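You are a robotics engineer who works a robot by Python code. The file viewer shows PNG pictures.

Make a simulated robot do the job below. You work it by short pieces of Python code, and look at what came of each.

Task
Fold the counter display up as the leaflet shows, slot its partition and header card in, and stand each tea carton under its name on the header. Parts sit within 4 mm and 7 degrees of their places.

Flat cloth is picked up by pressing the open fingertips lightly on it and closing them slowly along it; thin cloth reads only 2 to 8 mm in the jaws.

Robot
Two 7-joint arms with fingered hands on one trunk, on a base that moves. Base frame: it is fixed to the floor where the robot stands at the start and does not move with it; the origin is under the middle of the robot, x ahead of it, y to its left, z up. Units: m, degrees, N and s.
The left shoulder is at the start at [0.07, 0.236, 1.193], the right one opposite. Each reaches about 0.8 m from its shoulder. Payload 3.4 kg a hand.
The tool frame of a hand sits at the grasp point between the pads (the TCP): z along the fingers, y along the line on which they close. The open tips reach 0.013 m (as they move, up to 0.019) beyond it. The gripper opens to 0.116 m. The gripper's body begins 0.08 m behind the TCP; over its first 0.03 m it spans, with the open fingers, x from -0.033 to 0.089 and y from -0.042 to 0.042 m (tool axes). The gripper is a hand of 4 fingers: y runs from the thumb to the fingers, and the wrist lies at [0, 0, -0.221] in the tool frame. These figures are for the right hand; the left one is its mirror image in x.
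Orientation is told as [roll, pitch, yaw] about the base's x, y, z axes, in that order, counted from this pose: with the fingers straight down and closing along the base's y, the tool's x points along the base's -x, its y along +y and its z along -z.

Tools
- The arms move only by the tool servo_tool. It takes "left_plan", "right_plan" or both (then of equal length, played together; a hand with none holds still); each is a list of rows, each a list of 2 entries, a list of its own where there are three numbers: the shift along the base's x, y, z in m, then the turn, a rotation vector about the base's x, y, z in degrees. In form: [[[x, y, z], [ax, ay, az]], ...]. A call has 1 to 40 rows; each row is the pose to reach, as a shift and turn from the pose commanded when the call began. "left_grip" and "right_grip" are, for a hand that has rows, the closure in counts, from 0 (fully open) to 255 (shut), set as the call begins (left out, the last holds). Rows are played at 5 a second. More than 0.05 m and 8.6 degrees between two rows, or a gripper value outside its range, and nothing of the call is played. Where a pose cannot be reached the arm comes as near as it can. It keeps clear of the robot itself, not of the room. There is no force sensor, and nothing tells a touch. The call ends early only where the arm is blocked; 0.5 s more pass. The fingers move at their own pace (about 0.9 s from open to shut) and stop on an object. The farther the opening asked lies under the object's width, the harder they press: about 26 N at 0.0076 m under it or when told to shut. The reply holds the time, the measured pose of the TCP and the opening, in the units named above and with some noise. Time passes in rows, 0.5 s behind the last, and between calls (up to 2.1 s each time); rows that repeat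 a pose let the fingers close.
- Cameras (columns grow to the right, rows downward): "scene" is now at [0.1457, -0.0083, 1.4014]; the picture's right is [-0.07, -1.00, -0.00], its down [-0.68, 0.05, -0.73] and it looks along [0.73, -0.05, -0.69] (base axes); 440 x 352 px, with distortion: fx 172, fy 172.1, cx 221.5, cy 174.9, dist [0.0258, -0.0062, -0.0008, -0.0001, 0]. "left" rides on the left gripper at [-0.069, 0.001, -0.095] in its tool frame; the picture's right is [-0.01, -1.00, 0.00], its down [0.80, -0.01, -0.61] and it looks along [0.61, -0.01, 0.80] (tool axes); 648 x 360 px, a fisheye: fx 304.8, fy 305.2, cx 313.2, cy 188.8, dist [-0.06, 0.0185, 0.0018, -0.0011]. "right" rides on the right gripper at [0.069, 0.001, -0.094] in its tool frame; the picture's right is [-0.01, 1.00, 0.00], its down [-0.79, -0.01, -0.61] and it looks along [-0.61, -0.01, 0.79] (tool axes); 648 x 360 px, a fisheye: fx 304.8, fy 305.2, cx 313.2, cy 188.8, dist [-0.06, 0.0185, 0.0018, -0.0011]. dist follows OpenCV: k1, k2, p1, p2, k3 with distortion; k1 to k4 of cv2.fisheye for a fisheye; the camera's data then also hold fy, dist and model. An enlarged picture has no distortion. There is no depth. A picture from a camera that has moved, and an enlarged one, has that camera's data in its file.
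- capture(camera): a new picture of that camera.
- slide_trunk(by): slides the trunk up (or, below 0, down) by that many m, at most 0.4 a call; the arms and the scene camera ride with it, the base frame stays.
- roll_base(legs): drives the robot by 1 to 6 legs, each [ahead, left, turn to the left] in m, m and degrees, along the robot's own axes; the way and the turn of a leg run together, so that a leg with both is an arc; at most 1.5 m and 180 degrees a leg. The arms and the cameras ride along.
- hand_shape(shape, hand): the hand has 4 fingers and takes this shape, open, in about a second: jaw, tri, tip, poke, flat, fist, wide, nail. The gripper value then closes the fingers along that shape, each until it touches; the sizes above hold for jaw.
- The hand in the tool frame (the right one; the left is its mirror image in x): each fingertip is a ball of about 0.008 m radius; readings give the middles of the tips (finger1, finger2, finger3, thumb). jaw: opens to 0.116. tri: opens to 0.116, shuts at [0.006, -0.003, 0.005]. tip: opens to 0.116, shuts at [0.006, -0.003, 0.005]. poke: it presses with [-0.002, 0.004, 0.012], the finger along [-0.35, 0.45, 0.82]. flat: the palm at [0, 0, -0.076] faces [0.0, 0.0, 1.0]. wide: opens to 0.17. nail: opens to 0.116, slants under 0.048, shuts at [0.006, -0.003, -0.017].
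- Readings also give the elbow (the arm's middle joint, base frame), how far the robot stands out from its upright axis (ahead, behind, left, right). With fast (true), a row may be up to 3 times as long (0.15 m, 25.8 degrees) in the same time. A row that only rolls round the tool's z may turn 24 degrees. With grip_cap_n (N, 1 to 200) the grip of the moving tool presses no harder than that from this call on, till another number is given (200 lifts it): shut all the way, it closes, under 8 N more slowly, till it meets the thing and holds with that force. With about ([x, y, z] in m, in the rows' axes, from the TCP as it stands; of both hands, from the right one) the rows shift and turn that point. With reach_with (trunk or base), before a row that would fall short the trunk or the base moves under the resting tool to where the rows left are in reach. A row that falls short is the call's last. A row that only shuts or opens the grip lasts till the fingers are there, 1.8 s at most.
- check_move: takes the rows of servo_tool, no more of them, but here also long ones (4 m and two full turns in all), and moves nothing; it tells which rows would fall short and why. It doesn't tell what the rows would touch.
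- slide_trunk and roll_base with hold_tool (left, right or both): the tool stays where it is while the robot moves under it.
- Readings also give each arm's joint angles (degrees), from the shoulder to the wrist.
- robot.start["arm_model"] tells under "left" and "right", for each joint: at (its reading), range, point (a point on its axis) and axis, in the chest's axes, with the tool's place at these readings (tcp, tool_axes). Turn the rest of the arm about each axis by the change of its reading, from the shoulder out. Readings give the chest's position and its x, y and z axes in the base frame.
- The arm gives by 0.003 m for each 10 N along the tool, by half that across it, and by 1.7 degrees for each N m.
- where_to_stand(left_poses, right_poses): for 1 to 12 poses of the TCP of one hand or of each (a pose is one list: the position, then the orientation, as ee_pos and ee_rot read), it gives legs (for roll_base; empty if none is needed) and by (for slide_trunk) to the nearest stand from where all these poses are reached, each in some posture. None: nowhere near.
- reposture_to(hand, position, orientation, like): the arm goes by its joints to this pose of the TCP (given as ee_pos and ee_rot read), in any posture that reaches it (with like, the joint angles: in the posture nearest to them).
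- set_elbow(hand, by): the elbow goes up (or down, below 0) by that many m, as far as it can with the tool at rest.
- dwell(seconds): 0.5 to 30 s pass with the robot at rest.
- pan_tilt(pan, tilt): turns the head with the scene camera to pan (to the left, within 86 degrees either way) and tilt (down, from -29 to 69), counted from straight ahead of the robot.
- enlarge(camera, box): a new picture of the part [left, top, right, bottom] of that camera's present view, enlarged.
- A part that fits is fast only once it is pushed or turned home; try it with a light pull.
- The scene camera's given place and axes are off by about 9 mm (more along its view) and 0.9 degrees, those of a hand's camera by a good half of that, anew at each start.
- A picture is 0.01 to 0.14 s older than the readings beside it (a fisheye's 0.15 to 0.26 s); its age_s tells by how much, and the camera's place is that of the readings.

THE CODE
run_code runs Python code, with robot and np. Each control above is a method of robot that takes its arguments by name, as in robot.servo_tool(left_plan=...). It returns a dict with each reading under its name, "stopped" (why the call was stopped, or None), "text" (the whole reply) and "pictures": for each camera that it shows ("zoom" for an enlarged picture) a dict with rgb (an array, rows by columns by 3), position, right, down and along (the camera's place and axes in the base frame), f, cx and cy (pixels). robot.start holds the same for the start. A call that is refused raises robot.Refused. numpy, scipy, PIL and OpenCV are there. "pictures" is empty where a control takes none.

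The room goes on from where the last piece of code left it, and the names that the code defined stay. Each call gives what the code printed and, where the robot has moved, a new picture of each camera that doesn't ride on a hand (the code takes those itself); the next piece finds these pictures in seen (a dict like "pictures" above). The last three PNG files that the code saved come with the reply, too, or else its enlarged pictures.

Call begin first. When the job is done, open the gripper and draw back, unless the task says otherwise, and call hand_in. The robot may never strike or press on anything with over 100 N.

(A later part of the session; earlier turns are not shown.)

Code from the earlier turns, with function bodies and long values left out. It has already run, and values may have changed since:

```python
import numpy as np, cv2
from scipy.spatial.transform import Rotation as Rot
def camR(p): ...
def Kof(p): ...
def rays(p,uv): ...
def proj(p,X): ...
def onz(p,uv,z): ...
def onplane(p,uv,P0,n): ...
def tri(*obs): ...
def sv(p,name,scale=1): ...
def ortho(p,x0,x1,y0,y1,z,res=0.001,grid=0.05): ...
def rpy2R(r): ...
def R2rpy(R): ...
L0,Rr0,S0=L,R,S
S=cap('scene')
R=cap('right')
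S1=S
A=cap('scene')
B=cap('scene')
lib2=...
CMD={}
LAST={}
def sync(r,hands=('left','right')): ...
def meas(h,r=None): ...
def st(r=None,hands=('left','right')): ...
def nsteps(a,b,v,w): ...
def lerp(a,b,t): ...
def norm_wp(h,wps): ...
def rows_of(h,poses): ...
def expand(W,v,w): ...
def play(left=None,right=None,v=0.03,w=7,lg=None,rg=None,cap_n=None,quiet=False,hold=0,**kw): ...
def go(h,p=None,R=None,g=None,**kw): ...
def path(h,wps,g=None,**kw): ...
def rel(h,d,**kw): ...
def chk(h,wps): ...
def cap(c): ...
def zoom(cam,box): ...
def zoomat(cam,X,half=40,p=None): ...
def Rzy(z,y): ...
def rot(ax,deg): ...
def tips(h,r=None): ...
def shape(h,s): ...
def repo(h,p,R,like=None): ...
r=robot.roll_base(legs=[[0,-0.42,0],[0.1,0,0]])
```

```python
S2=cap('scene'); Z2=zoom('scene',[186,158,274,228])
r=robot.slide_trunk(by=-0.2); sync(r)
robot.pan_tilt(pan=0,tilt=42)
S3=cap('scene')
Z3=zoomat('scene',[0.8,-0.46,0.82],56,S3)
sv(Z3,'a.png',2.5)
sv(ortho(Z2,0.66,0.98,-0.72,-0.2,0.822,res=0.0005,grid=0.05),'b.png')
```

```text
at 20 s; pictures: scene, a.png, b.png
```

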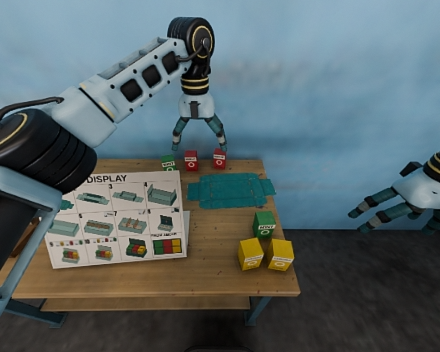

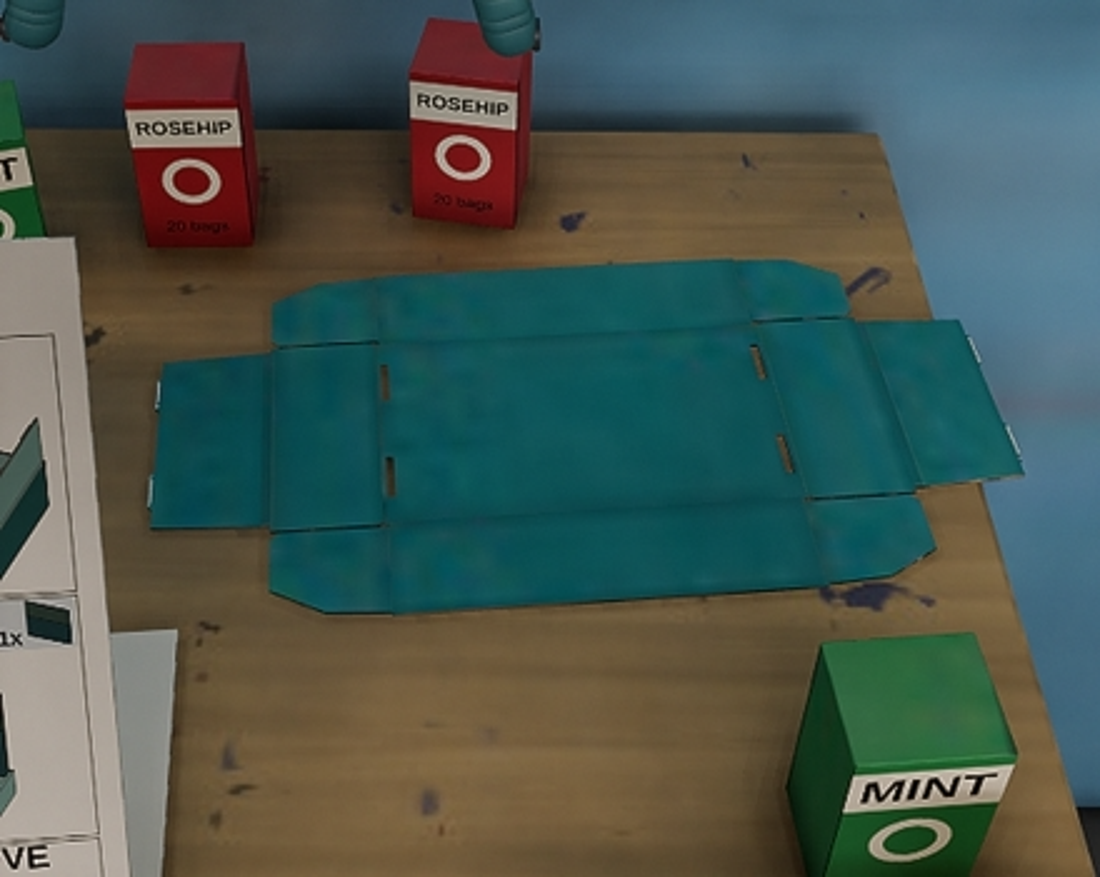

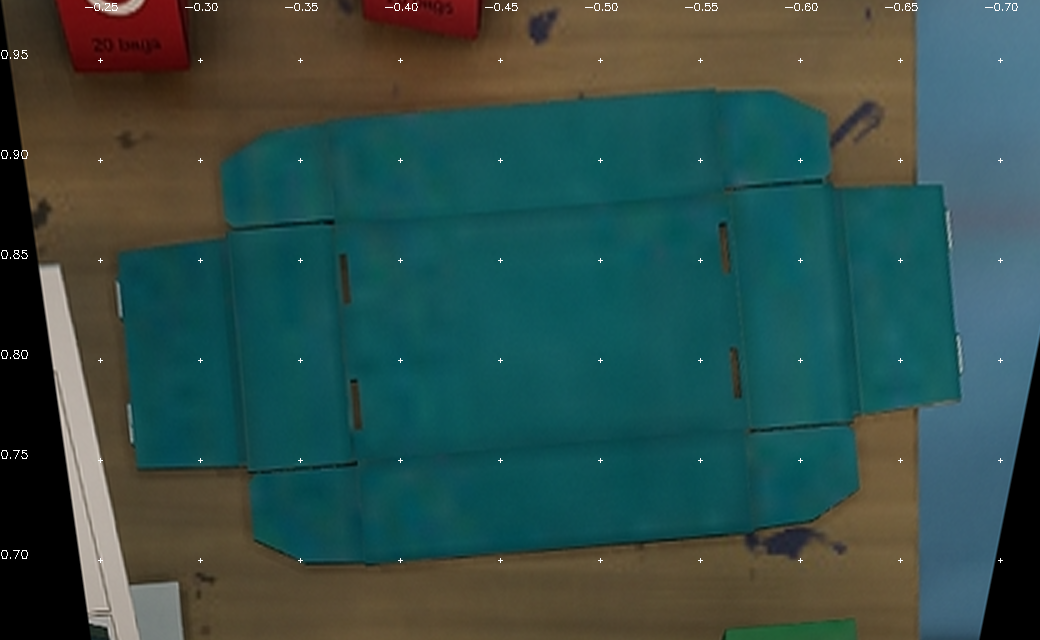

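```python
a=zoomat('scene',[0.73,-0.33,0.82],20,S3); b=zoomat('scene',[0.75,-0.62,0.82],20,S3)
sv(np.hstack([a['rgb'],b['rgb']]),'a.png',1.6)
L=cap('left'); sv(L,'b.png',1.6)
```

```text
at 20 s; pictures: a.png, b.png
```

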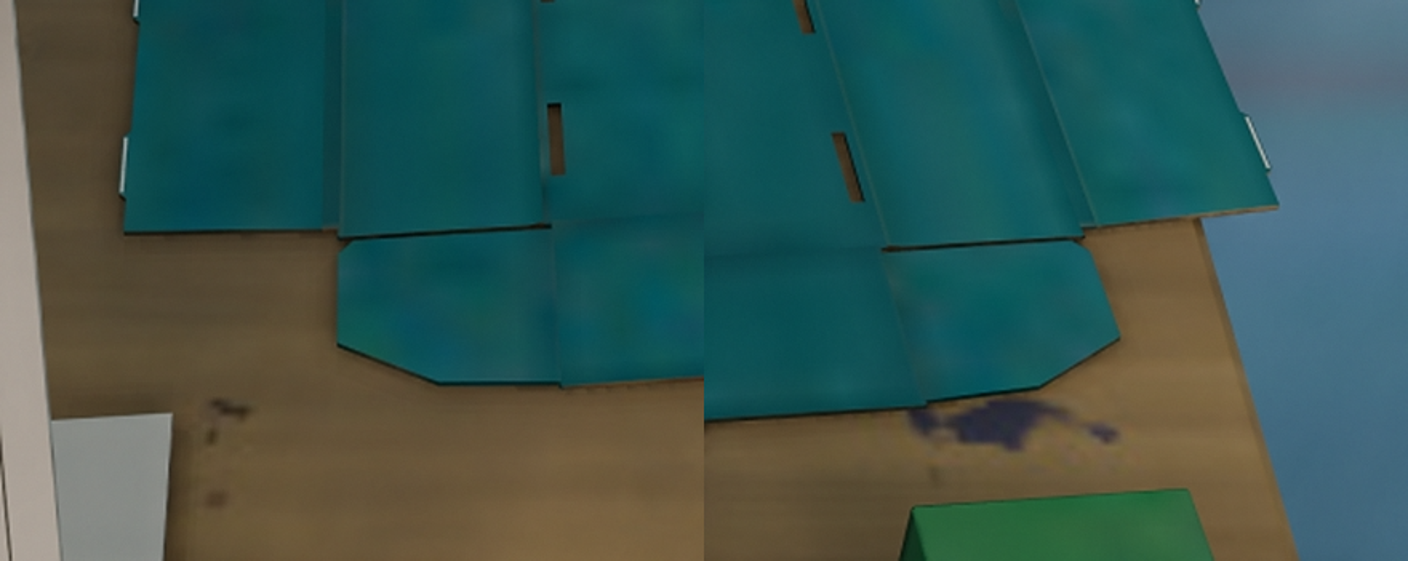

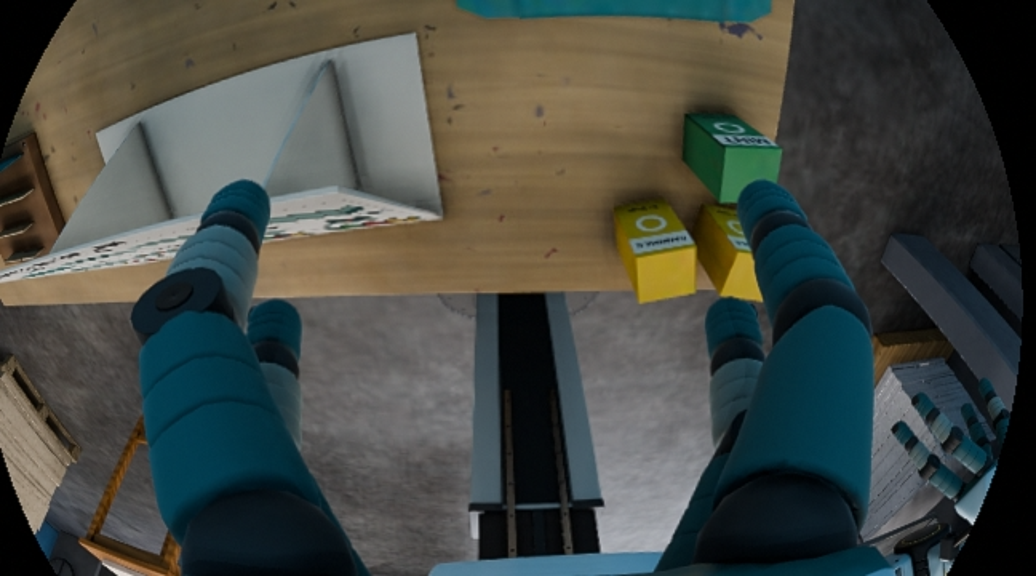

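```python
lib3=r'''
from scipy.optimize import least_squares
AM=robot.start['arm_model']
def fk(h,q):
    m=AM[h]; R=np.eye(3); t=np.zeros(3); pts=[]
    for i in range(7):
        a=np.array(m['axis'][i]);a=a/np.linalg.norm(a); p=np.array(m['point'][i])
        pts.append(R@p+t)
        Ri=Rot.from_rotvec(a*np.radians(q[i]-m['at'][i])).as_matrix()
        t=R@(p-Ri@p)+t; R=R@Ri
    T=np.array(m['tool_axes']).T; u,s,vt=np.linalg.svd(T); T=u@vt
    return R@np.array(m['tcp'])+t,R@T,np.array(pts)
def chest(r=None):
    r=r or LAST['r']; return np.array(r['chest position']),np.array(r['chest axes']).T
def chest_at(x,y,hd,z): return np.array([x,y,z]),rot([0,0,1],hd)
def fkw(h,q,C=None):
    c,A=C or chest(); p,R,pts=fk(h,q); return c+A@p,A@R,c+pts@A.T
def ik(h,p,R,q0,C=None,wq=2e-5):
    rg=np.array(AM[h]['range']); q0=np.clip(np.array(q0,float),rg[:,0]+3.1,rg[:,1]-3.1)
    def f(q):
        a,B,_=fkw(h,q,C); return np.r_[a-p,0.2*Rot.from_matrix(B@R.T).as_rotvec(),wq*(q-q0)]
    s=least_squares(f,q0,bounds=(rg[:,0]+3,rg[:,1]-3),max_nfev=60); return s.x,np.linalg.norm(s.fun[:6])
'''
open('lib3.py','w').write(lib3); exec(lib3)
r=LAST['r']
for h in ('left','right'):
    p,R,pts=fkw(h,r[h+'_joint angles']); print(p,r[h+'_ee_pos'],R2rpy(R)); print(pts)
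print(r['chest position'],S3['position'])
chk('right',[([0.55,-0.55,1.2],[0,-30,90])])
chk('right',[([0.55,-0.55,1.2],[0,-30,0])])
```

```text
[ 0.6538 -0.3614  1.1743] [0.6571, -0.3619, 1.1731] [-0.0027 -0.1096  0.1244]
[[ 0.1687 -0.2573  1.216 ]
 [ 0.1686 -0.1904  1.2161]
 [ 0.2475 -0.179   1.235 ]
 [ 0.434  -0.1798  1.2872]
 [ 0.5179 -0.2242  1.3221]
 [ 0.6534 -0.3615  1.3957]
 [ 0.6535 -0.3615  1.3407]]
[ 0.4628 -0.7909  1.1041] [0.4665, -0.7917, 1.1032] [ 0.0081 -0.0846  0.1042]
[[ 0.1695 -0.5957  1.2161]
 [ 0.1696 -0.6626  1.2161]
 [ 0.1785 -0.7436  1.2061]
 [ 0.2254 -0.9311  1.1949]
 [ 0.312  -0.9024  1.2387]
 [ 0.4625 -0.7909  1.3255]
 [ 0.4626 -0.7909  1.2705]]
[0.1023, -0.4283, 1.216] [ 0.2467 -0.4272  1.4265]
every row is in reach
right fingertips at the last pose, as now bent (base frame): [[0.482, -0.563, 1.185], [0.482, -0.53, 1.204], [0.614, -0.53, 1.205], [0.614, -0.562, 1.186]]
every row is in reach
right fingertips at the last pose, as now bent (base frame): [[0.534, -0.483, 1.185], [0.567, -0.483, 1.204], [0.567, -0.615, 1.205], [0.534, -0.615, 1.186]]
at 20 s; pictures: scene
```

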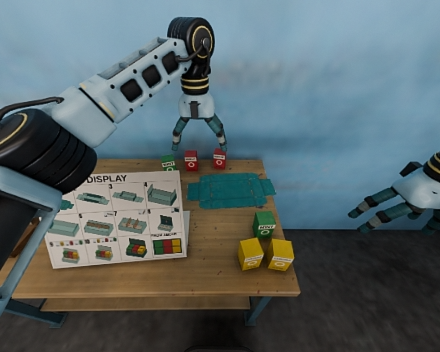

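```python
view=np.array([0.3,0,-0.2]);view/=np.linalg.norm(view)
Rl=Rzy([0,-1,0],np.cross([0,-1,0],-view))
print(Rl,R2rpy(Rl))
chk('left',[([0.52,-0.47,1.25],Rl)])
go('left',[0.52,-0.47,1.25],Rl,v=0.04)
robot.pan_tilt(pan=0,tilt=35)
ims=[]
def hz(h,half=48):
    p,R=meas(h); return zoomat('scene',p-0.04*R[:,2],half)
ims.append(hz('left')['rgb'])
for s,g in (('nail',0),('nail',170),('nail',255),('poke',0),('tip',255)):
    r=shape('left',s)
    if g: r=go('left',g=g,quiet=True)
    print(s,g,r['left_grip_width'],r['left_fingertips'])
    ims.append(hz('left')['rgb'])
sv(np.vstack([np.hstack(ims[:3]),np.hstack(ims[3:])]),'a.png',1.1)
```

```text
[[-0.8321 -0.5547  0.    ]
 [ 0.      0.     -1.    ]
 [ 0.5547 -0.8321  0.    ]] [-90.      33.6901   0.    ]
every row is in reach
left fingertips at the last pose, as now bent (base frame): [[0.498, -0.474, 1.184], [0.467, -0.474, 1.205], [0.54, -0.474, 1.315], [0.571, -0.474, 1.294]]
left [ 0.5187 -0.4674  1.2496] [-90.1, 33.8, -0.1] w 0.1159 err mm [-1.3  2.6 -0.4] deg [-0.1  0.1 -0. ] q [ 57  42 -45 116 -55  39  -8] elb [ 0.36 -0.02  1.12]
nail 0 0.1159 [[-0.0193, 0.0661, 0.0049], [0.0192, 0.0661, 0.0054], [0.019, -0.0658, 0.0048], [-0.0187, -0.0655, 0.005]]
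nail 170 0.037 [[-0.0187, 0.0258, -0.0159], [0.0189, 0.0257, -0.0157], [0.0185, -0.0261, -0.0159], [-0.0187, -0.0263, -0.0159]]
nail 255 0.0 [[-0.0186, 0.0078, -0.0174], [0.0188, 0.0048, -0.0187], [0.0184, -0.0061, -0.0188], [-0.0194, -0.0027, -0.0186]]
poke 0 0.0 [[-0.0193, 0.0114, -0.017], [0.0191, 0.0125, -0.0192], [0.0185, -0.0118, -0.0191], [-0.002, 0.0017, 0.006]]
tip 255 0.0 [[-0.0196, 0.0057, 0.0046], [0.0193, 0.0055, 0.0036], [0.0185, -0.0052, 0.0036], [-0.0192, -0.0038, 0.0054]]
at 43 s; pictures: scene, a.png
```

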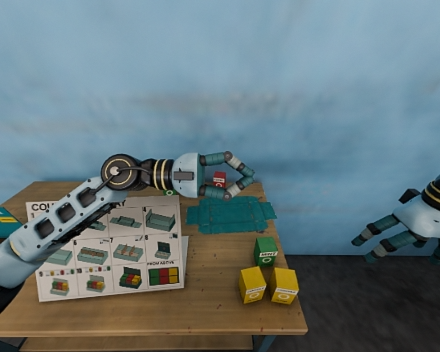

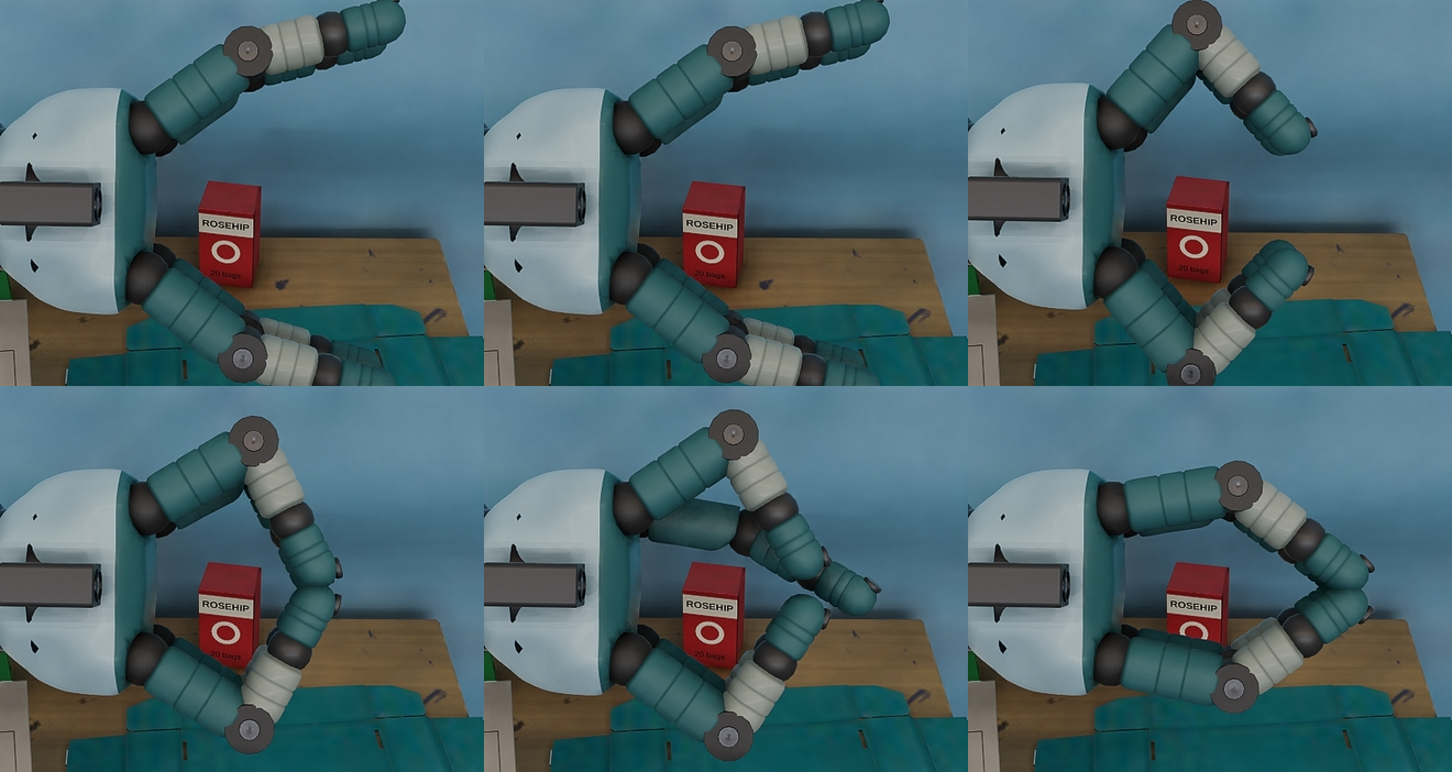

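```python
go('left',[0.43,-0.46,1.30],quiet=True,g=0)
shape('left','nail'); r=go('left',g=215)
print(r['left_grip_width'],r['left_fingertips'])
p,R=meas('left'); a=zoomat('scene',p-0.025*R[:,2],30)
ZN=a; PN=(p,R); TN=tips('left')
r=shape('left','jaw'); r=go('left',g=215);print(r['left_grip_width'],r['left_fingertips'])
p,R=meas('left'); b=zoomat('scene',p-0.015*R[:,2],30)
sv(np.hstack([a['rgb'],b['rgb']]),'a.png',1.7)
print(proj(a,TN)*1.7, a['f'])
```

```text
left [ 0.4298 -0.4589  1.2996] [-90.1, 33.8, -0.2] w 0.0188 err mm [-0.2  1.1 -0.4] deg [-0.1  0.1 -0.1] q [ 64  53 -44 135 -58  31  11] elb [0.34 0.01 1.15]
0.0188 [[-0.0192, 0.017, -0.0177], [0.0182, 0.0167, -0.0175], [0.019, -0.0169, -0.0181], [-0.0185, -0.0174, -0.0175]]
left [ 0.4298 -0.4589  1.2996] [-90.1, 33.8, -0.2] w 0.0171 err mm [-0.2  1.1 -0.4] deg [-0.1  0.1 -0.1] q [ 64  53 -44 135 -58  31  11] elb [0.34 0.01 1.15]
0.0171 [[-0.0192, 0.0146, 0.0039], [0.0191, 0.0146, 0.0043], [0.0189, -0.0151, 0.0042], [-0.0184, -0.0157, 0.0038]]
[[443.4599 445.9209]
 [468.1318 492.1303]
 [463.5492 144.8818]
 [446.4353 144.8272]] 1257.3
at 51 s; pictures: scene, a.png
```

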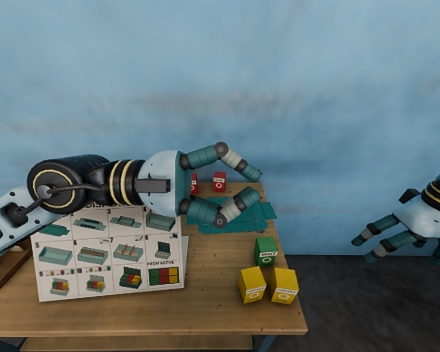

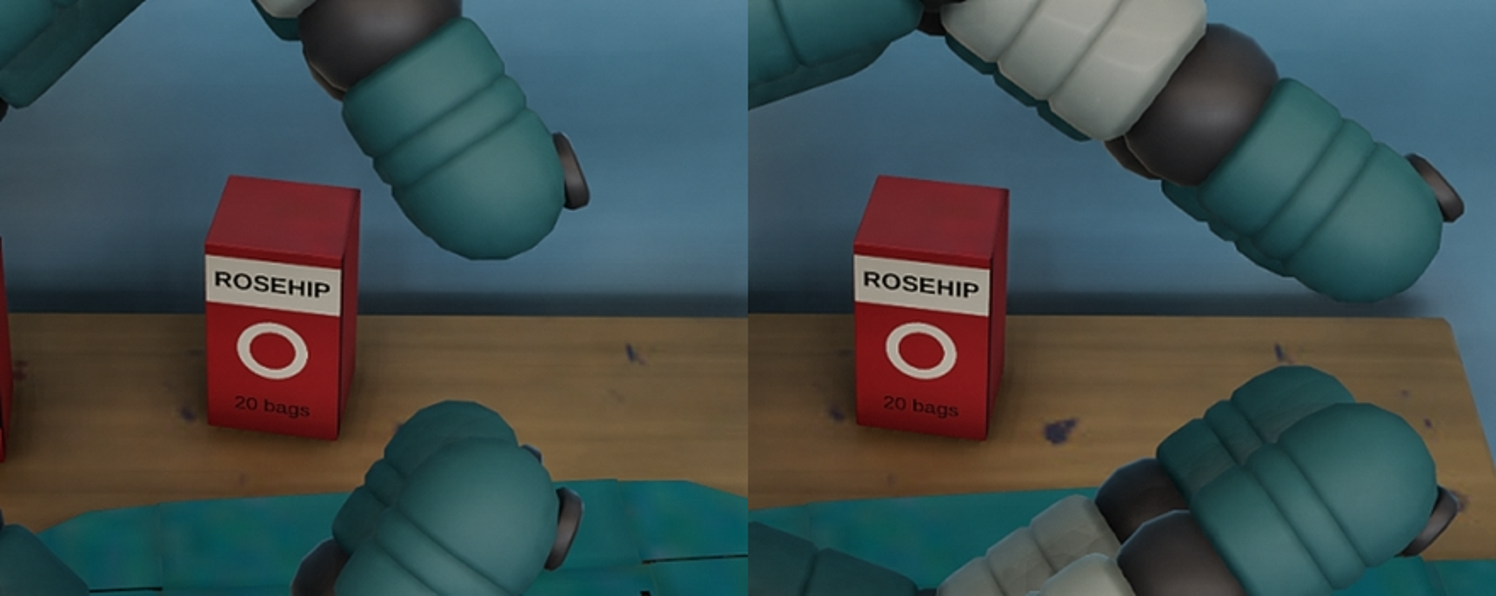

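```python
lib4=r'''
def Rh(h,z,c):
    z=np.array(z,float);z/=np.linalg.norm(z); c=np.array(c,float);c=c-z*(c@z);c/=np.linalg.norm(c)
    x=c if h=='right' else -c
    return np.stack([x,np.cross(z,x),z],1)
def dirv(az,tilt):
    a=np.radians(az);t=np.radians(tilt); return np.array([np.sin(t)*np.cos(a),np.sin(t)*np.sin(a),-np.cos(t)])
def hv(az): return np.array([np.cos(np.radians(az)),np.sin(np.radians(az)),0])
def base():
    return np.array(LAST['r']['robot x, y, heading'],float)
def drive(*tg,**kw):
    b=base(); legs=[]
    for x,y,hd in tg:
        d=np.array([x-b[0],y-b[1],0]); th=np.radians(hd-b[2]); l=rot([0,0,1],-b[2])@d
        if abs(th)>1e-3:
            s,c=np.sin(th)/th,(1-np.cos(th))/th; l=np.linalg.solve([[s,-c],[c,s]],l[:2])
        legs.append([float(l[0]),float(l[1]),float(hd-b[2])]); b=np.array([x,y,hd])
    r=robot.roll_base(legs=legs,**kw); sync(r); print('base',r['robot x, y, heading'],'chest',r['chest position'],r['stopped']); return r
def trunk(z,**kw):
    by=z-LAST['r']['chest position'][2]; r=robot.slide_trunk(by=float(by),**kw); sync(r); print('chest',r['chest position'],r['stopped']); return r
def look(X):
    c,A=chest(); d=A.T@(np.array(X)-c)-np.array([0.12,0,0.22])
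    pan=np.degrees(np.arctan2(d[1],d[0])); t=np.degrees(np.arctan2(-d[2],np.hypot(d[0],d[1])))
    r=robot.pan_tilt(pan=float(np.clip(pan,-85,85)),tilt=float(np.clip(t,-28,68))); LAST['r']=r
'''
open('lib4.py','w').write(lib4); exec(lib4)
go('left',g=0,quiet=True)
Rl=Rh('left',dirv(0,60),[0,0,1]); Rr=Rh('right',dirv(0,60),[0,0,1])
go('left',[0.60,-0.25,1.25],Rl,v=0.04)
chk('right',[([0.55,-0.7,1.2],[0,-20,80]),([0.60,-0.65,1.25],Rr)])
```

```text
left [ 0.599  -0.2483  1.2503] [0.3, -59.8, -0.3] w 0.1154 err mm [-1.   1.7  0.3] deg [ 0.2  0.2 -0. ] q [  99   57  -66  133 -123   92  -21] elb [0.33 0.03 1.25]
every row is in reach
right fingertips at the last pose, as now bent (base frame): [[0.612, -0.715, 1.263], [0.593, -0.715, 1.23], [0.593, -0.583, 1.23], [0.612, -0.583, 1.263]]
at 56 s; pictures: scene
```

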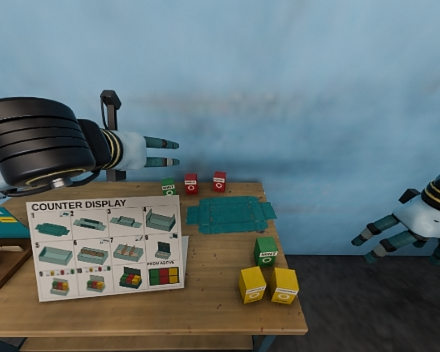

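```python
path('right',[([0.55,-0.7,1.2],[0,-20,80]),([0.60,-0.65,1.25],Rr)],v=0.04,w=8)
drive((-0.08,-0.12,0))
robot.pan_tilt(pan=0,tilt=35)
L=cap('left');R=cap('right'); sv(np.hstack([L['rgb'],R['rgb']]),'a.png'); st()
```

```text
right [ 0.5971 -0.6474  1.2486] [-0.4, 60.0, 179.6] w 0.116 err mm [-2.9  2.6 -1.4] deg [ 0.2 -0.  -0.1] q [ 101   69  -68  135 -119   84  -26] elb [ 0.29 -0.91  1.25]
base [-0.0765, -0.1258, -0.2] chest [-0.0754, -0.1242, 1.217] None
left [0.4229 0.0526 1.2509] [0.4, -59.8, -0.4] w 0.1154 err mm [0. 0. 0.] deg [0. 0. 0.] q [ 100   58  -68  133 -122   91  -20] elb [0.16 0.33 1.26]
right [ 0.4222 -0.3471  1.2484] [-0.3, 60.1, 179.3] w 0.116 err mm [0. 0. 0.] deg [0. 0. 0.] q [ 101   69  -68  135 -119   84  -26] elb [ 0.11 -0.6   1.25]
at 67 s; pictures: scene, a.png
```

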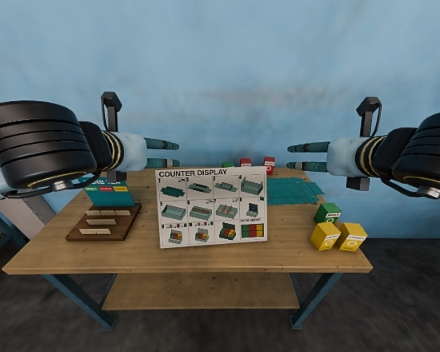

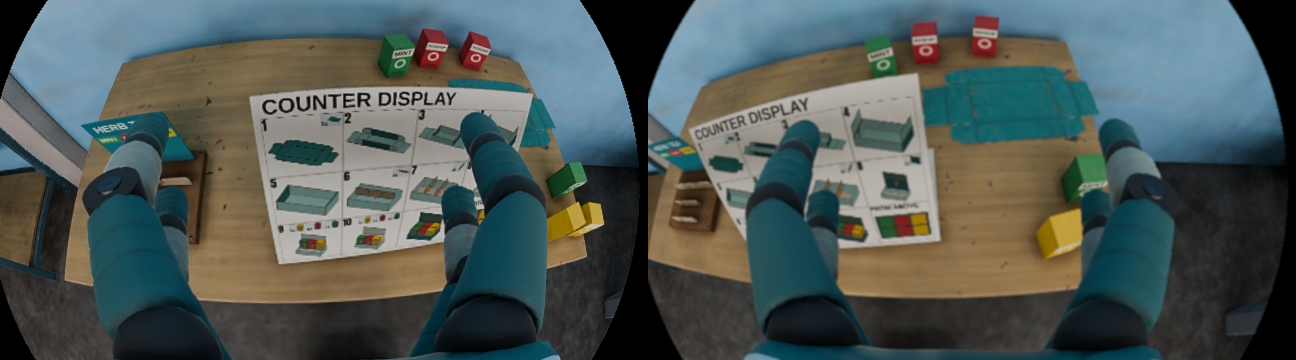

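```python
LC=np.array([0.545,-0.095,0.95]); LN=np.array([-0.86,-0.07,0.5]);LN/=np.linalg.norm(LN)
CAMT={'left':(np.array([-0.069,0.001,-0.095]),np.array([[-0.01,-1,0],[0.80,-0.01,-0.61],[0.61,-0.01,0.80]])),
      'right':(np.array([0.069,0.001,-0.094]),np.array([[-0.01,1,0],[-0.79,-0.01,-0.61],[-0.61,-0.01,0.79]]))}
def campose(h,c,tg,up=(0,0,1),roll=0):
    a=np.array(tg,float)-c;a/=np.linalg.norm(a); r=np.cross(a,up);r/=np.linalg.norm(r); d=np.cross(a,r)
    M=np.array([r,d,a])@rot(a,roll).T
    u,s,vt=np.linalg.svd(CAMT[h][1]); R=M.T@(u@vt)
    return np.array(c)-R@CAMT[h][0],R
VIEWS=[]
def calview(h):
    r=robot.dwell(seconds=0.5); LAST['r']=r
    p=cap(h); VIEWS.append((h,p,meas(h)))
PO={}
for h,s in (('left',1),('right',-1)):
    PO[h]=[]
    for c,tg,ro in (([0.36,0.10,1.24],[0.545,0.0,0.95],0),([0.33,0.05,1.15],[0.545,0.0,0.97],-40),([0.34,0.05,1.18],[0.545,0.02,0.97],40),
                    ([0.36,0.26,1.15],[0.545,0.02,0.95],0),([0.40,-0.02,1.27],[0.545,0.05,0.93],-20),([0.30,0.15,1.08],[0.545,0.0,0.93],25),([0.44,0.15,1.30],[0.55,0.0,0.95],60)):
        f=lambda v:np.array([v[0],-0.095+s*v[1],v[2]])
        p,R=campose(h,f(c),f(tg),roll=s*ro); PO[h].append((p,R)); print(h,p,np.round(R2rpy(R)),round((p-LC)@LN,3),p-0.221*R[:,2])
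chk('left',PO['left']);chk('right',PO['right'])
```

```text
left [ 0.4225 -0.0289  1.1466] [  2. -73. -31.] 0.2 [0.2362 0.0716 1.2102]
left [ 0.4203 -0.0643  1.0775] [-74. -59.  86.] 0.169 [ 0.205  -0.1028  1.1091]
left [ 0.4227 -0.0589  1.0979] [ 63. -59. -98.] 0.177 [0.2407 0.0546 1.1508]
left [0.4207 0.0862 1.0876] [170. -86. 138.] 0.164 [0.2859 0.2607 1.0726]
left [ 0.447  -0.0914  1.165 ] [-16. -60.  58.] 0.192 [ 0.2968 -0.215   1.27  ]
left [ 0.3891 -0.001   1.0278] [ 107.  -66. -152.] 0.167 [0.2377 0.1579 1.0014]
left [0.4713 0.0082 1.1969] [  37.  -46. -139.] 0.18 [0.481  0.1911 1.3206]
right [ 0.4222 -0.1613  1.1473] [   2.   74. -149.] 0.209 [ 0.2356 -0.2619  1.2096]
right [ 0.4198 -0.1259  1.0781] [-74.  60.  93.] 0.174 [ 0.2044 -0.0867  1.1085]
right [ 0.4222 -0.1311  1.0985] [ 63.  59. -81.] 0.183 [ 0.2403 -0.2453  1.1503]
right [ 0.4203 -0.2767  1.0881] [171.  86.  43.] 0.19 [ 0.2856 -0.4511  1.0718]
right [ 0.4467 -0.0985  1.1658] [-16.  61. 122.] 0.193 [0.2962 0.0256 1.2696]
right [ 0.3885 -0.1893  1.0283] [108.  66. -27.] 0.181 [ 0.2376 -0.3484  1.0007]
right [ 0.471  -0.1985  1.1977] [ 37.  46. -41.] 0.195 [ 0.4814 -0.382   1.3204]
left hand would fall short: row 2, 3, 7 (row 2: joint 4, 5 at its end (1 is at the shoulder); short by 0.071 m and 50.0 degrees; another posture of the arm reaches the last pose; with reach_with the robot looks for a place from which the rows are in reach)
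left fingertips at the last pose, as now bent (base frame): [[0.518, -0.026, 1.235], [0.538, -0.009, 1.207], [0.426, 0.034, 1.153], [0.406, 0.017, 1.18]]
right hand would fall short: row 2, 3, 4, 5, 6, 7 (row 2: joint 5 at its end (1 is at the shoulder); short by 0.075 m and 53.0 degrees; another posture of the arm reaches the last pose; with reach_with the robot looks for a place from which the rows are in reach)
right fingertips at the last pose, as now bent (base frame): [[0.516, -0.164, 1.237], [0.536, -0.181, 1.209], [0.424, -0.224, 1.155], [0.404, -0.207, 1.182]]
at 67 s; pictures: scene
```

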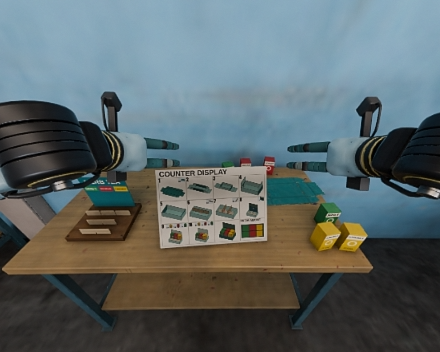

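```python
for h,s in (('left',1),('right',-1)):
    PO[h]=[]
    for p,az,ti,ro in (([0.42,0.07,1.15],-30,70,0),([0.42,0.05,1.13],-35,60,70),([0.42,0.05,1.13],-35,60,140),([0.42,0.05,1.13],-35,60,-70),([0.41,0.12,1.07],-45,85,-20),([0.45,0.04,1.18],-20,45,-120),([0.46,0.1,1.22],-10,65,20)):
        p=np.array([p[0],-0.095+s*p[1],p[2]]); z=dirv(s*az,ti); R=rot(z,s*ro)@Rh(h,z,[0,0,1]); PO[h].append((p,R))
def chk2(h,wps):
    P=expand({h:norm_wp(h,wps)},0.2,45)[h]
    if len(P)>40: P=P[:40]
    r=robot.check_move(**{h+'_plan':rows_of(h,P)}); t=r['text'].split('\n')[0]; print(len(P),t[:260]); return 'every row' in t
HOME={h:[CMD[h][0].copy(),CMD[h][1].copy()] for h in CMD}
for h in PO:
    for w in PO[h]: chk2(h,[w])
```

```text
1 every row is in reach
3 every row is in reach
4 every row is in reach
2 every row is in reach
2 every row is in reach
3 every row is in reach
1 every row is in reach
2 every row is in reach
3 every row is in reach
4 every row is in reach
2 every row is in reach
2 right hand would fall short: row 1, 2 (row 1: joint 4 at its end (1 is at the shoulder); short by 0.026 m and 6.0 degrees; another posture of the arm reaches the last pose; with reach_with the robot looks for a place from which the rows are in reach)
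3 every row is in reach
1 every row is in reach
at 67 s; pictures: scene
```

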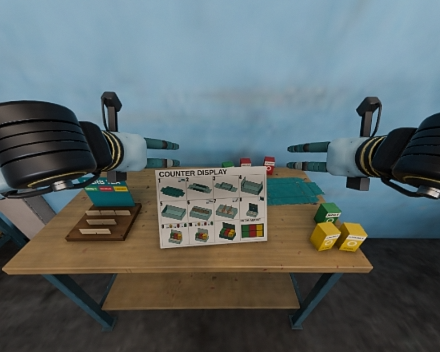

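```python
for h in ('left','right'):
    calview(h)
    for i,w in enumerate(PO[h]):
        if h=='right' and i==4: continue
        if not chk2(h,[w]): continue
        go(h,*w,v=0.04,w=8); calview(h)
    go(h,*HOME[h],v=0.04,w=8,quiet=True)
ims=[v[1]['rgb'][::2,::2] for v in VIEWS]
while len(ims)%4: ims.append(ims[0]*0)
sv(np.vstack([np.hstack(ims[i:i+4]) for i in range(0,len(ims),4)]),'a.png')
```

```text
1 every row is in reach
left [ 0.4208 -0.0229  1.1478] [-0.6, -69.9, -29.4] w 0.1154 err mm [ 0.8  2.1 -2.2] deg [-0.1  0.2  0. ] q [  78   69  -76  141 -148   48  -27] elb [0.12 0.36 1.2 ]
2 every row is in reach
left [ 0.4211 -0.0444  1.1297] [58.3, -17.1, -114.7] w 0.1154 err mm [ 1.1  0.6 -0.3] deg [ 0.2  0.1 -0.1] q [  96   64  -91  136 -130   47 -105] elb [0.14 0.35 1.23]
2 every row is in reach
left [ 0.4202 -0.0464  1.1296] [48.0, 41.4, -155.9] w 0.1154 err mm [ 0.2 -1.4 -0.4] deg [-0.   0.2 -0.1] q [ 109   63 -103  135 -129   44 -171] elb [0.14 0.35 1.25]
4 left hand would fall short: row 2, 3, 4 (row 2: joint 3, 7 at its end (1 is at the shoulder); short by 0.002 m and 34.0 degrees; another posture of the arm reaches the last pose; with reach_with the robot looks for a place from which the rows are in reach)
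4 every row is in reach
left [0.4114 0.0262 1.07  ] [-76.2, -69.4, 31.9] w 0.1154 err mm [1.4 1.2 0. ] deg [-0.2 -0.1 -0.1] q [  -2   74  -20  130  -25    1 -161] elb [0.02 0.37 1.13]
3 every row is in reach
left [ 0.4502 -0.055   1.1795] [-40.7, 20.7, 92.5] w 0.1154 err mm [ 0.2 -0.  -0.5] deg [-0.   0.2  0.2] q [  65   23  -38  117   44 -105 -111] elb [0.24 0.21 1.12]
4 left hand would fall short: row 4 (row 4: joint 3, 7 at its end (1 is at the shoulder); short by 0.009 m and 13.0 degrees; another posture of the arm reaches the last pose; with reach_with the robot looks for a place from which the rows are in reach)
2 every row is in reach
right [ 0.4194 -0.1641  1.1527] [-0.2, 70.2, -150.0] w 0.116 err mm [-0.6  0.9  2.7] deg [ 0.2 -0.1  0.2] q [  84   54  -80  138 -151   58  -20] elb [ 0.18 -0.57  1.2 ]
2 every row is in reach
right [ 0.4204 -0.1446  1.1303] [58.4, 17.4, -65.4] w 0.116 err mm [0.4 0.4 0.3] deg [ 0.1  0.1 -0.1] q [ 104   50  -97  132 -135   51  -92] elb [ 0.19 -0.55  1.26]
2 every row is in reach
right [ 0.4202 -0.145   1.1307] [48.3, -41.4, -24.3] w 0.116 err mm [0.2 0.  0.7] deg [0.2 0.1 0.1] q [ 121   47 -114  132 -136   44 -152] elb [ 0.18 -0.54  1.31]
4 right hand would fall short: row 3, 4 (row 3: joint 3, 5, 7 at its end (1 is at the shoulder); short by 0.002 m and 38.0 degrees; another posture of the arm reaches the last pose; with reach_with the robot looks for a place from which the rows are in reach)
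3 right hand would fall short: row 2, 3 (row 2: joint 3, 7 at its end (1 is at the shoulder); short by 0.016 m and 23.0 degrees; another posture of the arm reaches the last pose; with reach_with the robot looks for a place from which the rows are in reach)
3 every row is in reach
right [ 0.4593 -0.1924  1.2197] [36.0, 58.3, -129.4] w 0.116 err mm [-0.7  2.6 -0.3] deg [0.  0.2 0.1] q [  99   42  -78  126 -136   82  -36] elb [ 0.21 -0.53  1.25]
at 106 s; pictures: scene, a.png
```

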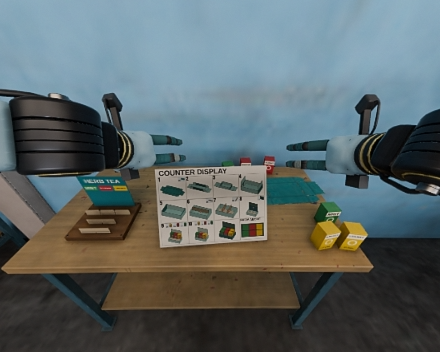

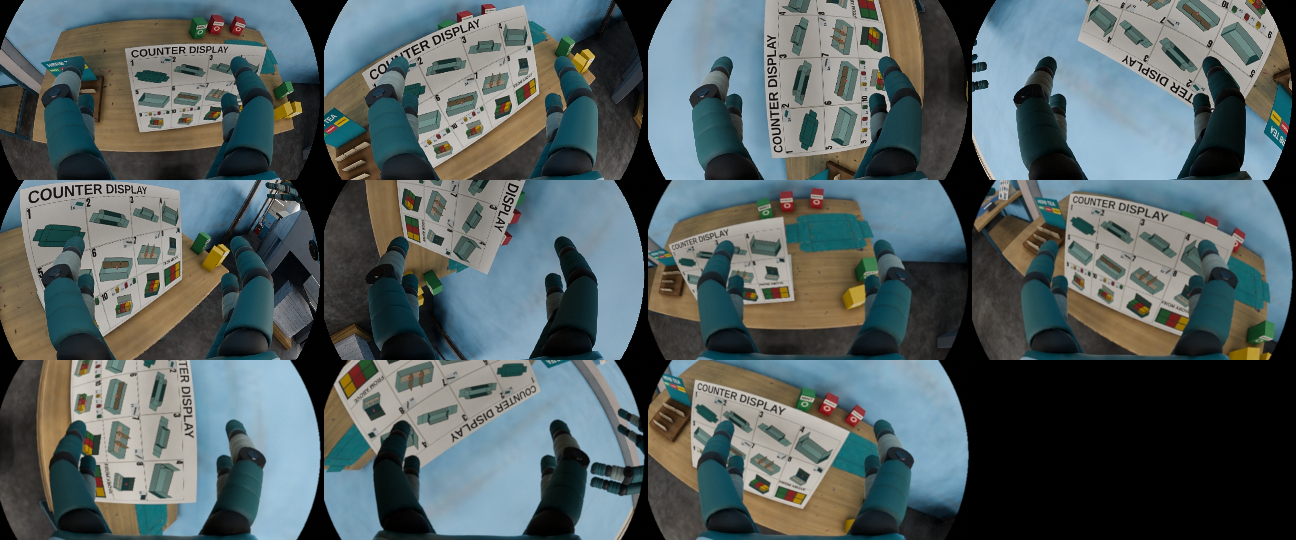

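```python
st()
def sview():
    p=cap('scene'); uv=proj(p,[[0.4926,-0.3088,0.82],[0.456,0.111,0.82],[0.607,0.12,1.085],[0.64,-0.30,1.085]])
    b=[max(0,uv[:,0].min()-6),max(0,uv[:,1].min()-6),min(440,uv[:,0].max()+6),min(352,uv[:,1].max()+6)]
    VIEWS.append(('scene',zoom('scene',b),None))
for pan,ti in ((0,35),(25,45),(-25,55),(0,60)):
    robot.pan_tilt(pan=pan,tilt=ti); sview()
drive((0.10,-0.12,0))
for h in ('left','right'): calview(h)
for pan,ti in ((0,50),(20,35),(-20,62)):
    robot.pan_tilt(pan=pan,tilt=ti); sview()
drive((0.10,-0.45,0))
calview('left')
for pan,ti in ((35,45),(10,55)):
    robot.pan_tilt(pan=pan,tilt=ti); sview()
# rectify on the leaflet plane and match patches
A0=np.array([0.4563,0.1114,0.8207]);U=np.array([0.4926,-0.3088,0.8199])-A0;U/=np.linalg.norm(U)
Vv=np.array([0.6066,0.1202,1.0851])-A0;Vv-=U*(Vv@U);Vv/=np.linalg.norm(Vv)
RES=0.0007
aa,bb=np.meshgrid(np.arange(-0.01,0.43,RES),np.arange(0.31,-0.01,-RES))
PP=A0+aa[...,None]*U+bb[...,None]*Vv
def rect(p):
    uv=proj(p,PP.reshape(-1,3)).astype(np.float32)
    g=cv2.cvtColor(p['rgb'].astype(np.uint8),cv2.COLOR_RGB2GRAY)
    return cv2.remap(g,uv[:,0].reshape(aa.shape),uv[:,1].reshape(aa.shape),cv2.INTER_CUBIC)
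ref=rect(VIEWS[11][1]); refb=cv2.GaussianBlur(ref,(0,0),1.2)
fe=cv2.goodFeaturesToTrack(refb,160,0.03,22,blockSize=15).reshape(-1,2).astype(int)
hw=22;sr=26
fe=[f for f in fe if 40<f[0]<aa.shape[1]-40 and 40<f[1]<aa.shape[0]-40]
OBS=[]
for vi,(h,p,_) in enumerate(VIEWS):
    im=cv2.copyMakeBorder(cv2.GaussianBlur(rect(p),(0,0),0.8),60,60,60,60,cv2.BORDER_CONSTANT); n=0
    for fi,(x,y) in enumerate(fe):
        T=refb[y-hw:y+hw+1,x-hw:x+hw+1]; W=im[60+y-hw-sr:60+y+hw+sr+1,60+x-hw-sr:60+x+hw+sr+1]
        c=cv2.matchTemplate(W,T,cv2.TM_CCOEFF_NORMED); _,m,_,(i,j)=cv2.minMaxLoc(c)
        if m<0.88 or not(0<i<2*sr and 0<j<2*sr): continue
        dx=0.5*(c[j,i-1]-c[j,i+1])/(c[j,i-1]-2*m+c[j,i+1]); dy=0.5*(c[j-1,i]-c[j+1,i])/(c[j-1,i]-2*m+c[j+1,i])
        X=PP[y,x]+U*RES*(i-sr+dx)-Vv*RES*(j-sr+dy); OBS.append((vi,fi,proj(p,X)[0])); n+=1
    print(h,n,end='; ')
```

```text
left [0.427  0.0413 1.2409] [-17.1, -55.8, 20.8] w 0.1154 err mm [  4.1 -11.3 -10. ] deg [-9.9  2.2  6.3] q [ 170   40 -140  131   80  -53 -172] elb [0.05 0.28 1.43]
right [ 0.4228 -0.3458  1.2482] [-0.1, 59.9, 179.8] w 0.116 err mm [ 0.6  1.3 -0.2] deg [-0.1  0.2  0.3] q [ 102   69  -69  134 -119   84  -26] elb [ 0.11 -0.6   1.25]
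base [0.1044, -0.1163, 0.1] chest [0.1053, -0.1168, 1.2124] None
base [0.0966, -0.4451, 0.3] chest [0.0995, -0.4416, 1.2124] None
left 72; left 93; left 79; left 41; left 86; left 52; right 50; right 92; right 82; right 60; right 65; scene 105; scene 105; scene 105; scene 105; left 72; right 27; scene 105; scene 105; scene 103; left 32; scene 105; scene 105;
at 124 s; pictures: scene, 177_zoom.png, 183_zoom.png, 186_zoom.png
```

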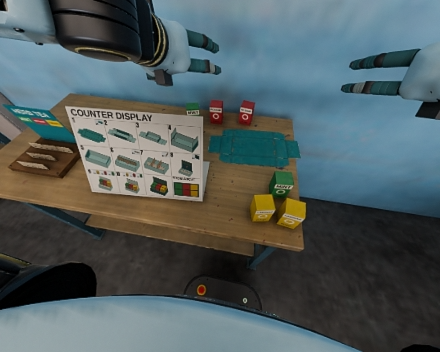

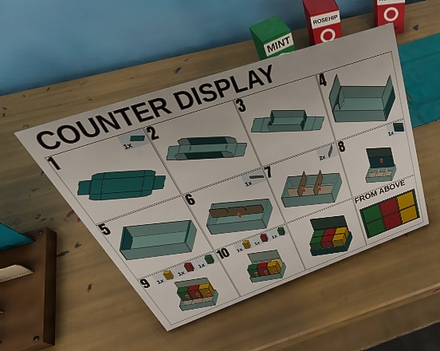

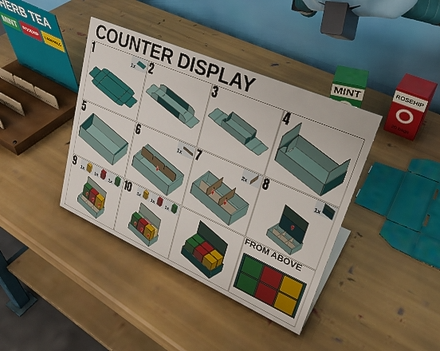

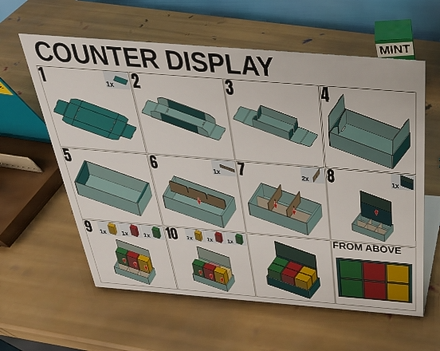

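```python
from scipy.sparse import lil_matrix
def corr(p,x,F):
    q=dict(p); D=F@Rot.from_rotvec(x[:3]).as_matrix()@F.T
    M=camR(p)@D.T; q['right'],q['down'],q['along']=M; q['position']=np.array(p['position'])+F@x[3:6]; return q
def frame(v): return camR(v[1]).T if v[0]=='scene' else v[2][1]
CI={'left':0,'right':1,'scene':2}
nV=len(VIEWS); nF=len(fe); ab=np.array([[aa[y,x],bb[y,x]] for x,y in fe]); Nn=np.cross(U,Vv)
byv=[[(fi,uv) for v,fi,uv in OBS if v==vi] for vi in range(nV)]
def res(x,pr=False):
    pl=x[18:21]; e=x[21:21+6*nV].reshape(nV,6); a=ab+x[21+6*nV:].reshape(nF,2)
    X=A0+a[:,:1]*U+a[:,1:]*Vv+(pl[0]+pl[1]*a[:,:1]+pl[2]*a[:,1:])*Nn; out=[]
    for vi,v in enumerate(VIEWS):
        q=corr(v[1],x[6*CI[v[0]]:6*CI[v[0]]+6]+e[vi],frame(v)); idx=[f for f,_ in byv[vi]]
        d=(proj(q,X[idx])-np.array([u for _,u in byv[vi]]))/0.5; out.append(d.ravel())
        if pr: print(v[0],np.round(np.median(np.abs(d))*0.5,2),np.round(np.degrees(e[vi,:3]),2),np.round(e[vi,3:]*1000,1))
    out.append((e/np.array([0.0015]*3+[0.0007]*3)).ravel())
    out.append((x[:18].reshape(3,6)/np.array([0.015]*3+[0.008]*3)).ravel())
    return np.concatenate(out)
x0=np.zeros(21+6*nV+2*nF)
s=least_squares(res,x0,loss='soft_l1',x_scale=0.001,max_nfev=25)
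res(s.x,True); CAL={k:s.x[6*i:6*i+6].copy() for k,i in CI.items()}
cov=np.linalg.inv(s.jac.T@s.jac); sd=np.sqrt(np.diag(cov))
for k,i in CI.items(): print(k,np.degrees(CAL[k][:3]),CAL[k][3:]*1000,'sd',np.degrees(sd[6*i:6*i+3]),sd[6*i+3:6*i+6]*1000)
print(s.x[18:21])
repo('left',[0.56,-0.25,1.28],Rh('left',dirv(-10,45),[0,0,1]),like=[99,57,-66,120,-110,92,-21])
sv(np.zeros((8,8,3)),'a.png')
```

```text
left 0.07 [ 0.04 -0.   -0.04] [ 0.3 -0.4  0.3]
left 0.08 [0.02 0.04 0.06] [0.1 0.2 0.2]
left 0.08 [-0.    0.03  0.04] [ 0.7  0.1 -0.1]
left 0.09 [ 0.04 -0.06  0.03] [-0.3 -0.4  0.3]
left 0.08 [-0.1   0.04 -0.01] [-0.9  0.2  0.2]
left 0.07 [-0.02 -0.06 -0.05] [-0.5  0.4  0.3]
right 0.1 [-0.1  -0.02 -0.  ] [ 0.   0.5 -0.1]
right 0.07 [ 0.02  0.01 -0.01] [ 0.5 -0.4 -0.2]
right 0.08 [ 0.03  0.   -0.01] [-0.8  0.1  0.5]
right 0.08 [ 0.03 -0.01 -0.06] [-0.5  0.1 -0.2]
right 0.07 [-0.02  0.    0.03] [ 0.1 -0.   0.1]
scene 0.05 [ 0.01  0.   -0.01] [ 0.1 -0.  -0.3]
scene 0.04 [ 0.   -0.01 -0.  ] [-0.   0.1  0. ]
scene 0.03 [0.01 0.03 0.01] [ 0.1 -0.1  0.1]
scene 0.05 [0.01 0.01 0.02] [ 0.1 -0.   0.4]
left 0.1 [-0.02 -0.01 -0.03] [ 0.1  0.7 -1.3]
right 0.17 [0.01 0.02 0.05] [ 0.4 -0.3 -0. ]
scene 0.04 [ 0.    0.01 -0.  ] [ 0.2  0.1 -0. ]
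scene 0.04 [-0.02  0.   -0.  ] [-0.   0.1 -0.4]
scene 0.03 [0.02 0.04 0.01] [ 0.1 -0.1  0.2]
left 0.11 [ 0.02  0.   -0.01] [ 0.2 -2.1 -0.5]
scene 0.04 [-0.03 -0.05 -0.  ] [-0.3 -0.   0. ]
scene 0.04 [-0.02 -0.03 -0.02] [-0.3  0.1  0.1]
left [ 1.062  -0.0485  0.1836] [ 4.633   2.9003 -1.4455] sd [0.0579 0.0573 0.0748] [0.4732 0.4307 0.6735]
right [ 0.1285 -0.0866 -0.2921] [ 1.0877  1.7279 -4.5233] sd [0.0686 0.073  0.077 ] [0.6037 0.518  0.7197]
scene [-0.238  -0.0414 -0.9162] [-1.8498 -2.5354 -1.8859] sd [0.0617 0.0585 0.0687] [0.6092 0.6456 0.8938]
[ 0.0068 -0.0077 -0.0068]
left [ 0.56   -0.2495  1.2799] [0.0, -45.2, -10.0] w 0.1154 err mm [ 0.   0.5 -0.1] deg [-0.  -0.2 -0. ] q [109  61 -63 123 -95  94 -38] elb [0.31 0.02 1.28]
at 128 s; pictures: scene, a.png
```

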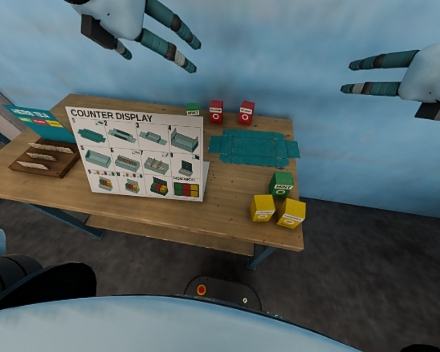

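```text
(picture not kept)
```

```python
def fix(cam,p):
    F=camR(p).T if cam=='scene' else meas(cam)[1]
    return corr(p,CAL[cam],F)
def cap(c): return fix(c,robot.capture(camera=c)['pictures'][c])
def zoom(cam,box): return fix(cam,robot.enlarge(camera=cam,box=[int(round(b)) for b in box])['pictures']['zoom'])
def zoomat(cam,X,half=40,p=None):
    p=p or cap(cam); u,v=proj(p,X)[0]; H,Wd=p['rgb'].shape[:2]; hw=half; hh=half*H/Wd
    u=min(max(u,hw),Wd-hw); v=min(max(v,hh),H-hh)
    return zoom(cam,[u-hw,v-hh,u+hw,v+hh])
_play=play
def play(left=None,right=None,tol=0.008,**kw):
    r=_play(left=left,right=right,**kw)
    for h,wp in (('left',left),('right',right)):
        if wp is None: continue
        p,R=meas(h); e=np.linalg.norm(p-CMD[h][0]); a=np.degrees(Rot.from_matrix(R@CMD[h][1].T).magnitude())
        if e>tol or a>4:
            st(r,[h]); print(r['text'][-300:]); raise RuntimeError('off pose')
    return r
def none(): sv(np.zeros((2,2,3)),'n.png')
look([0.55,-0.55,0.85])
C1=zoomat('scene',[0.53,-0.575,0.87],42); sv(C1,'a.png',2.5)
print(LAST['r']['text'])
```

```text
clock: 129.6
left_ee_pos: [0.56, -0.2495, 1.2799]
left_ee_rot: [0.0, -45.2, -10.0]
left_grip_width: 0.1154
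left_shape: jaw
left_fingertips: [[-0.0189, 0.0654, 0.0051], [0.0188, 0.0665, 0.0049], [0.0192, -0.0665, 0.005], [-0.0191, -0.0664, 0.006]]
left_joint angles: [109.0, 60.7, -63.3, 123.3, -94.7, 93.9, -37.7]
left_elbow: [0.3092, 0.0203, 1.2761]
right_ee_pos: [0.5966, -0.6644, 1.2479]
right_ee_rot: [0.1, 60.0, -180.0]
right_grip_width: 0.116
right_shape: jaw
right_fingertips: [[0.0191, 0.0659, 0.0049], [-0.0188, 0.0656, 0.0049], [-0.0193, -0.066, 0.005], [0.0184, -0.0661, 0.0042]]
right_joint angles: [101.4, 68.7, -68.6, 134.6, -119.1, 84.4, -25.8]
right_elbow: [0.2885, -0.9264, 1.2483]
trunk travel left (down, up): [-0.719, 0.221]
robot x, y, heading: [0.0966, -0.4451, 0.3]
stands out: [0.526, 0.263, 0.533, 0.547]
chest position: [0.0993, -0.4446, 1.2132]
chest axes: [[1.0, 0.0023, -0.0021], [-0.0023, 1.0, 0.0001], [0.0021, -0.0001, 1.0]]
head pan, tilt: [-17.8, 59.1]
at 130 s; pictures: scene, a.png
```

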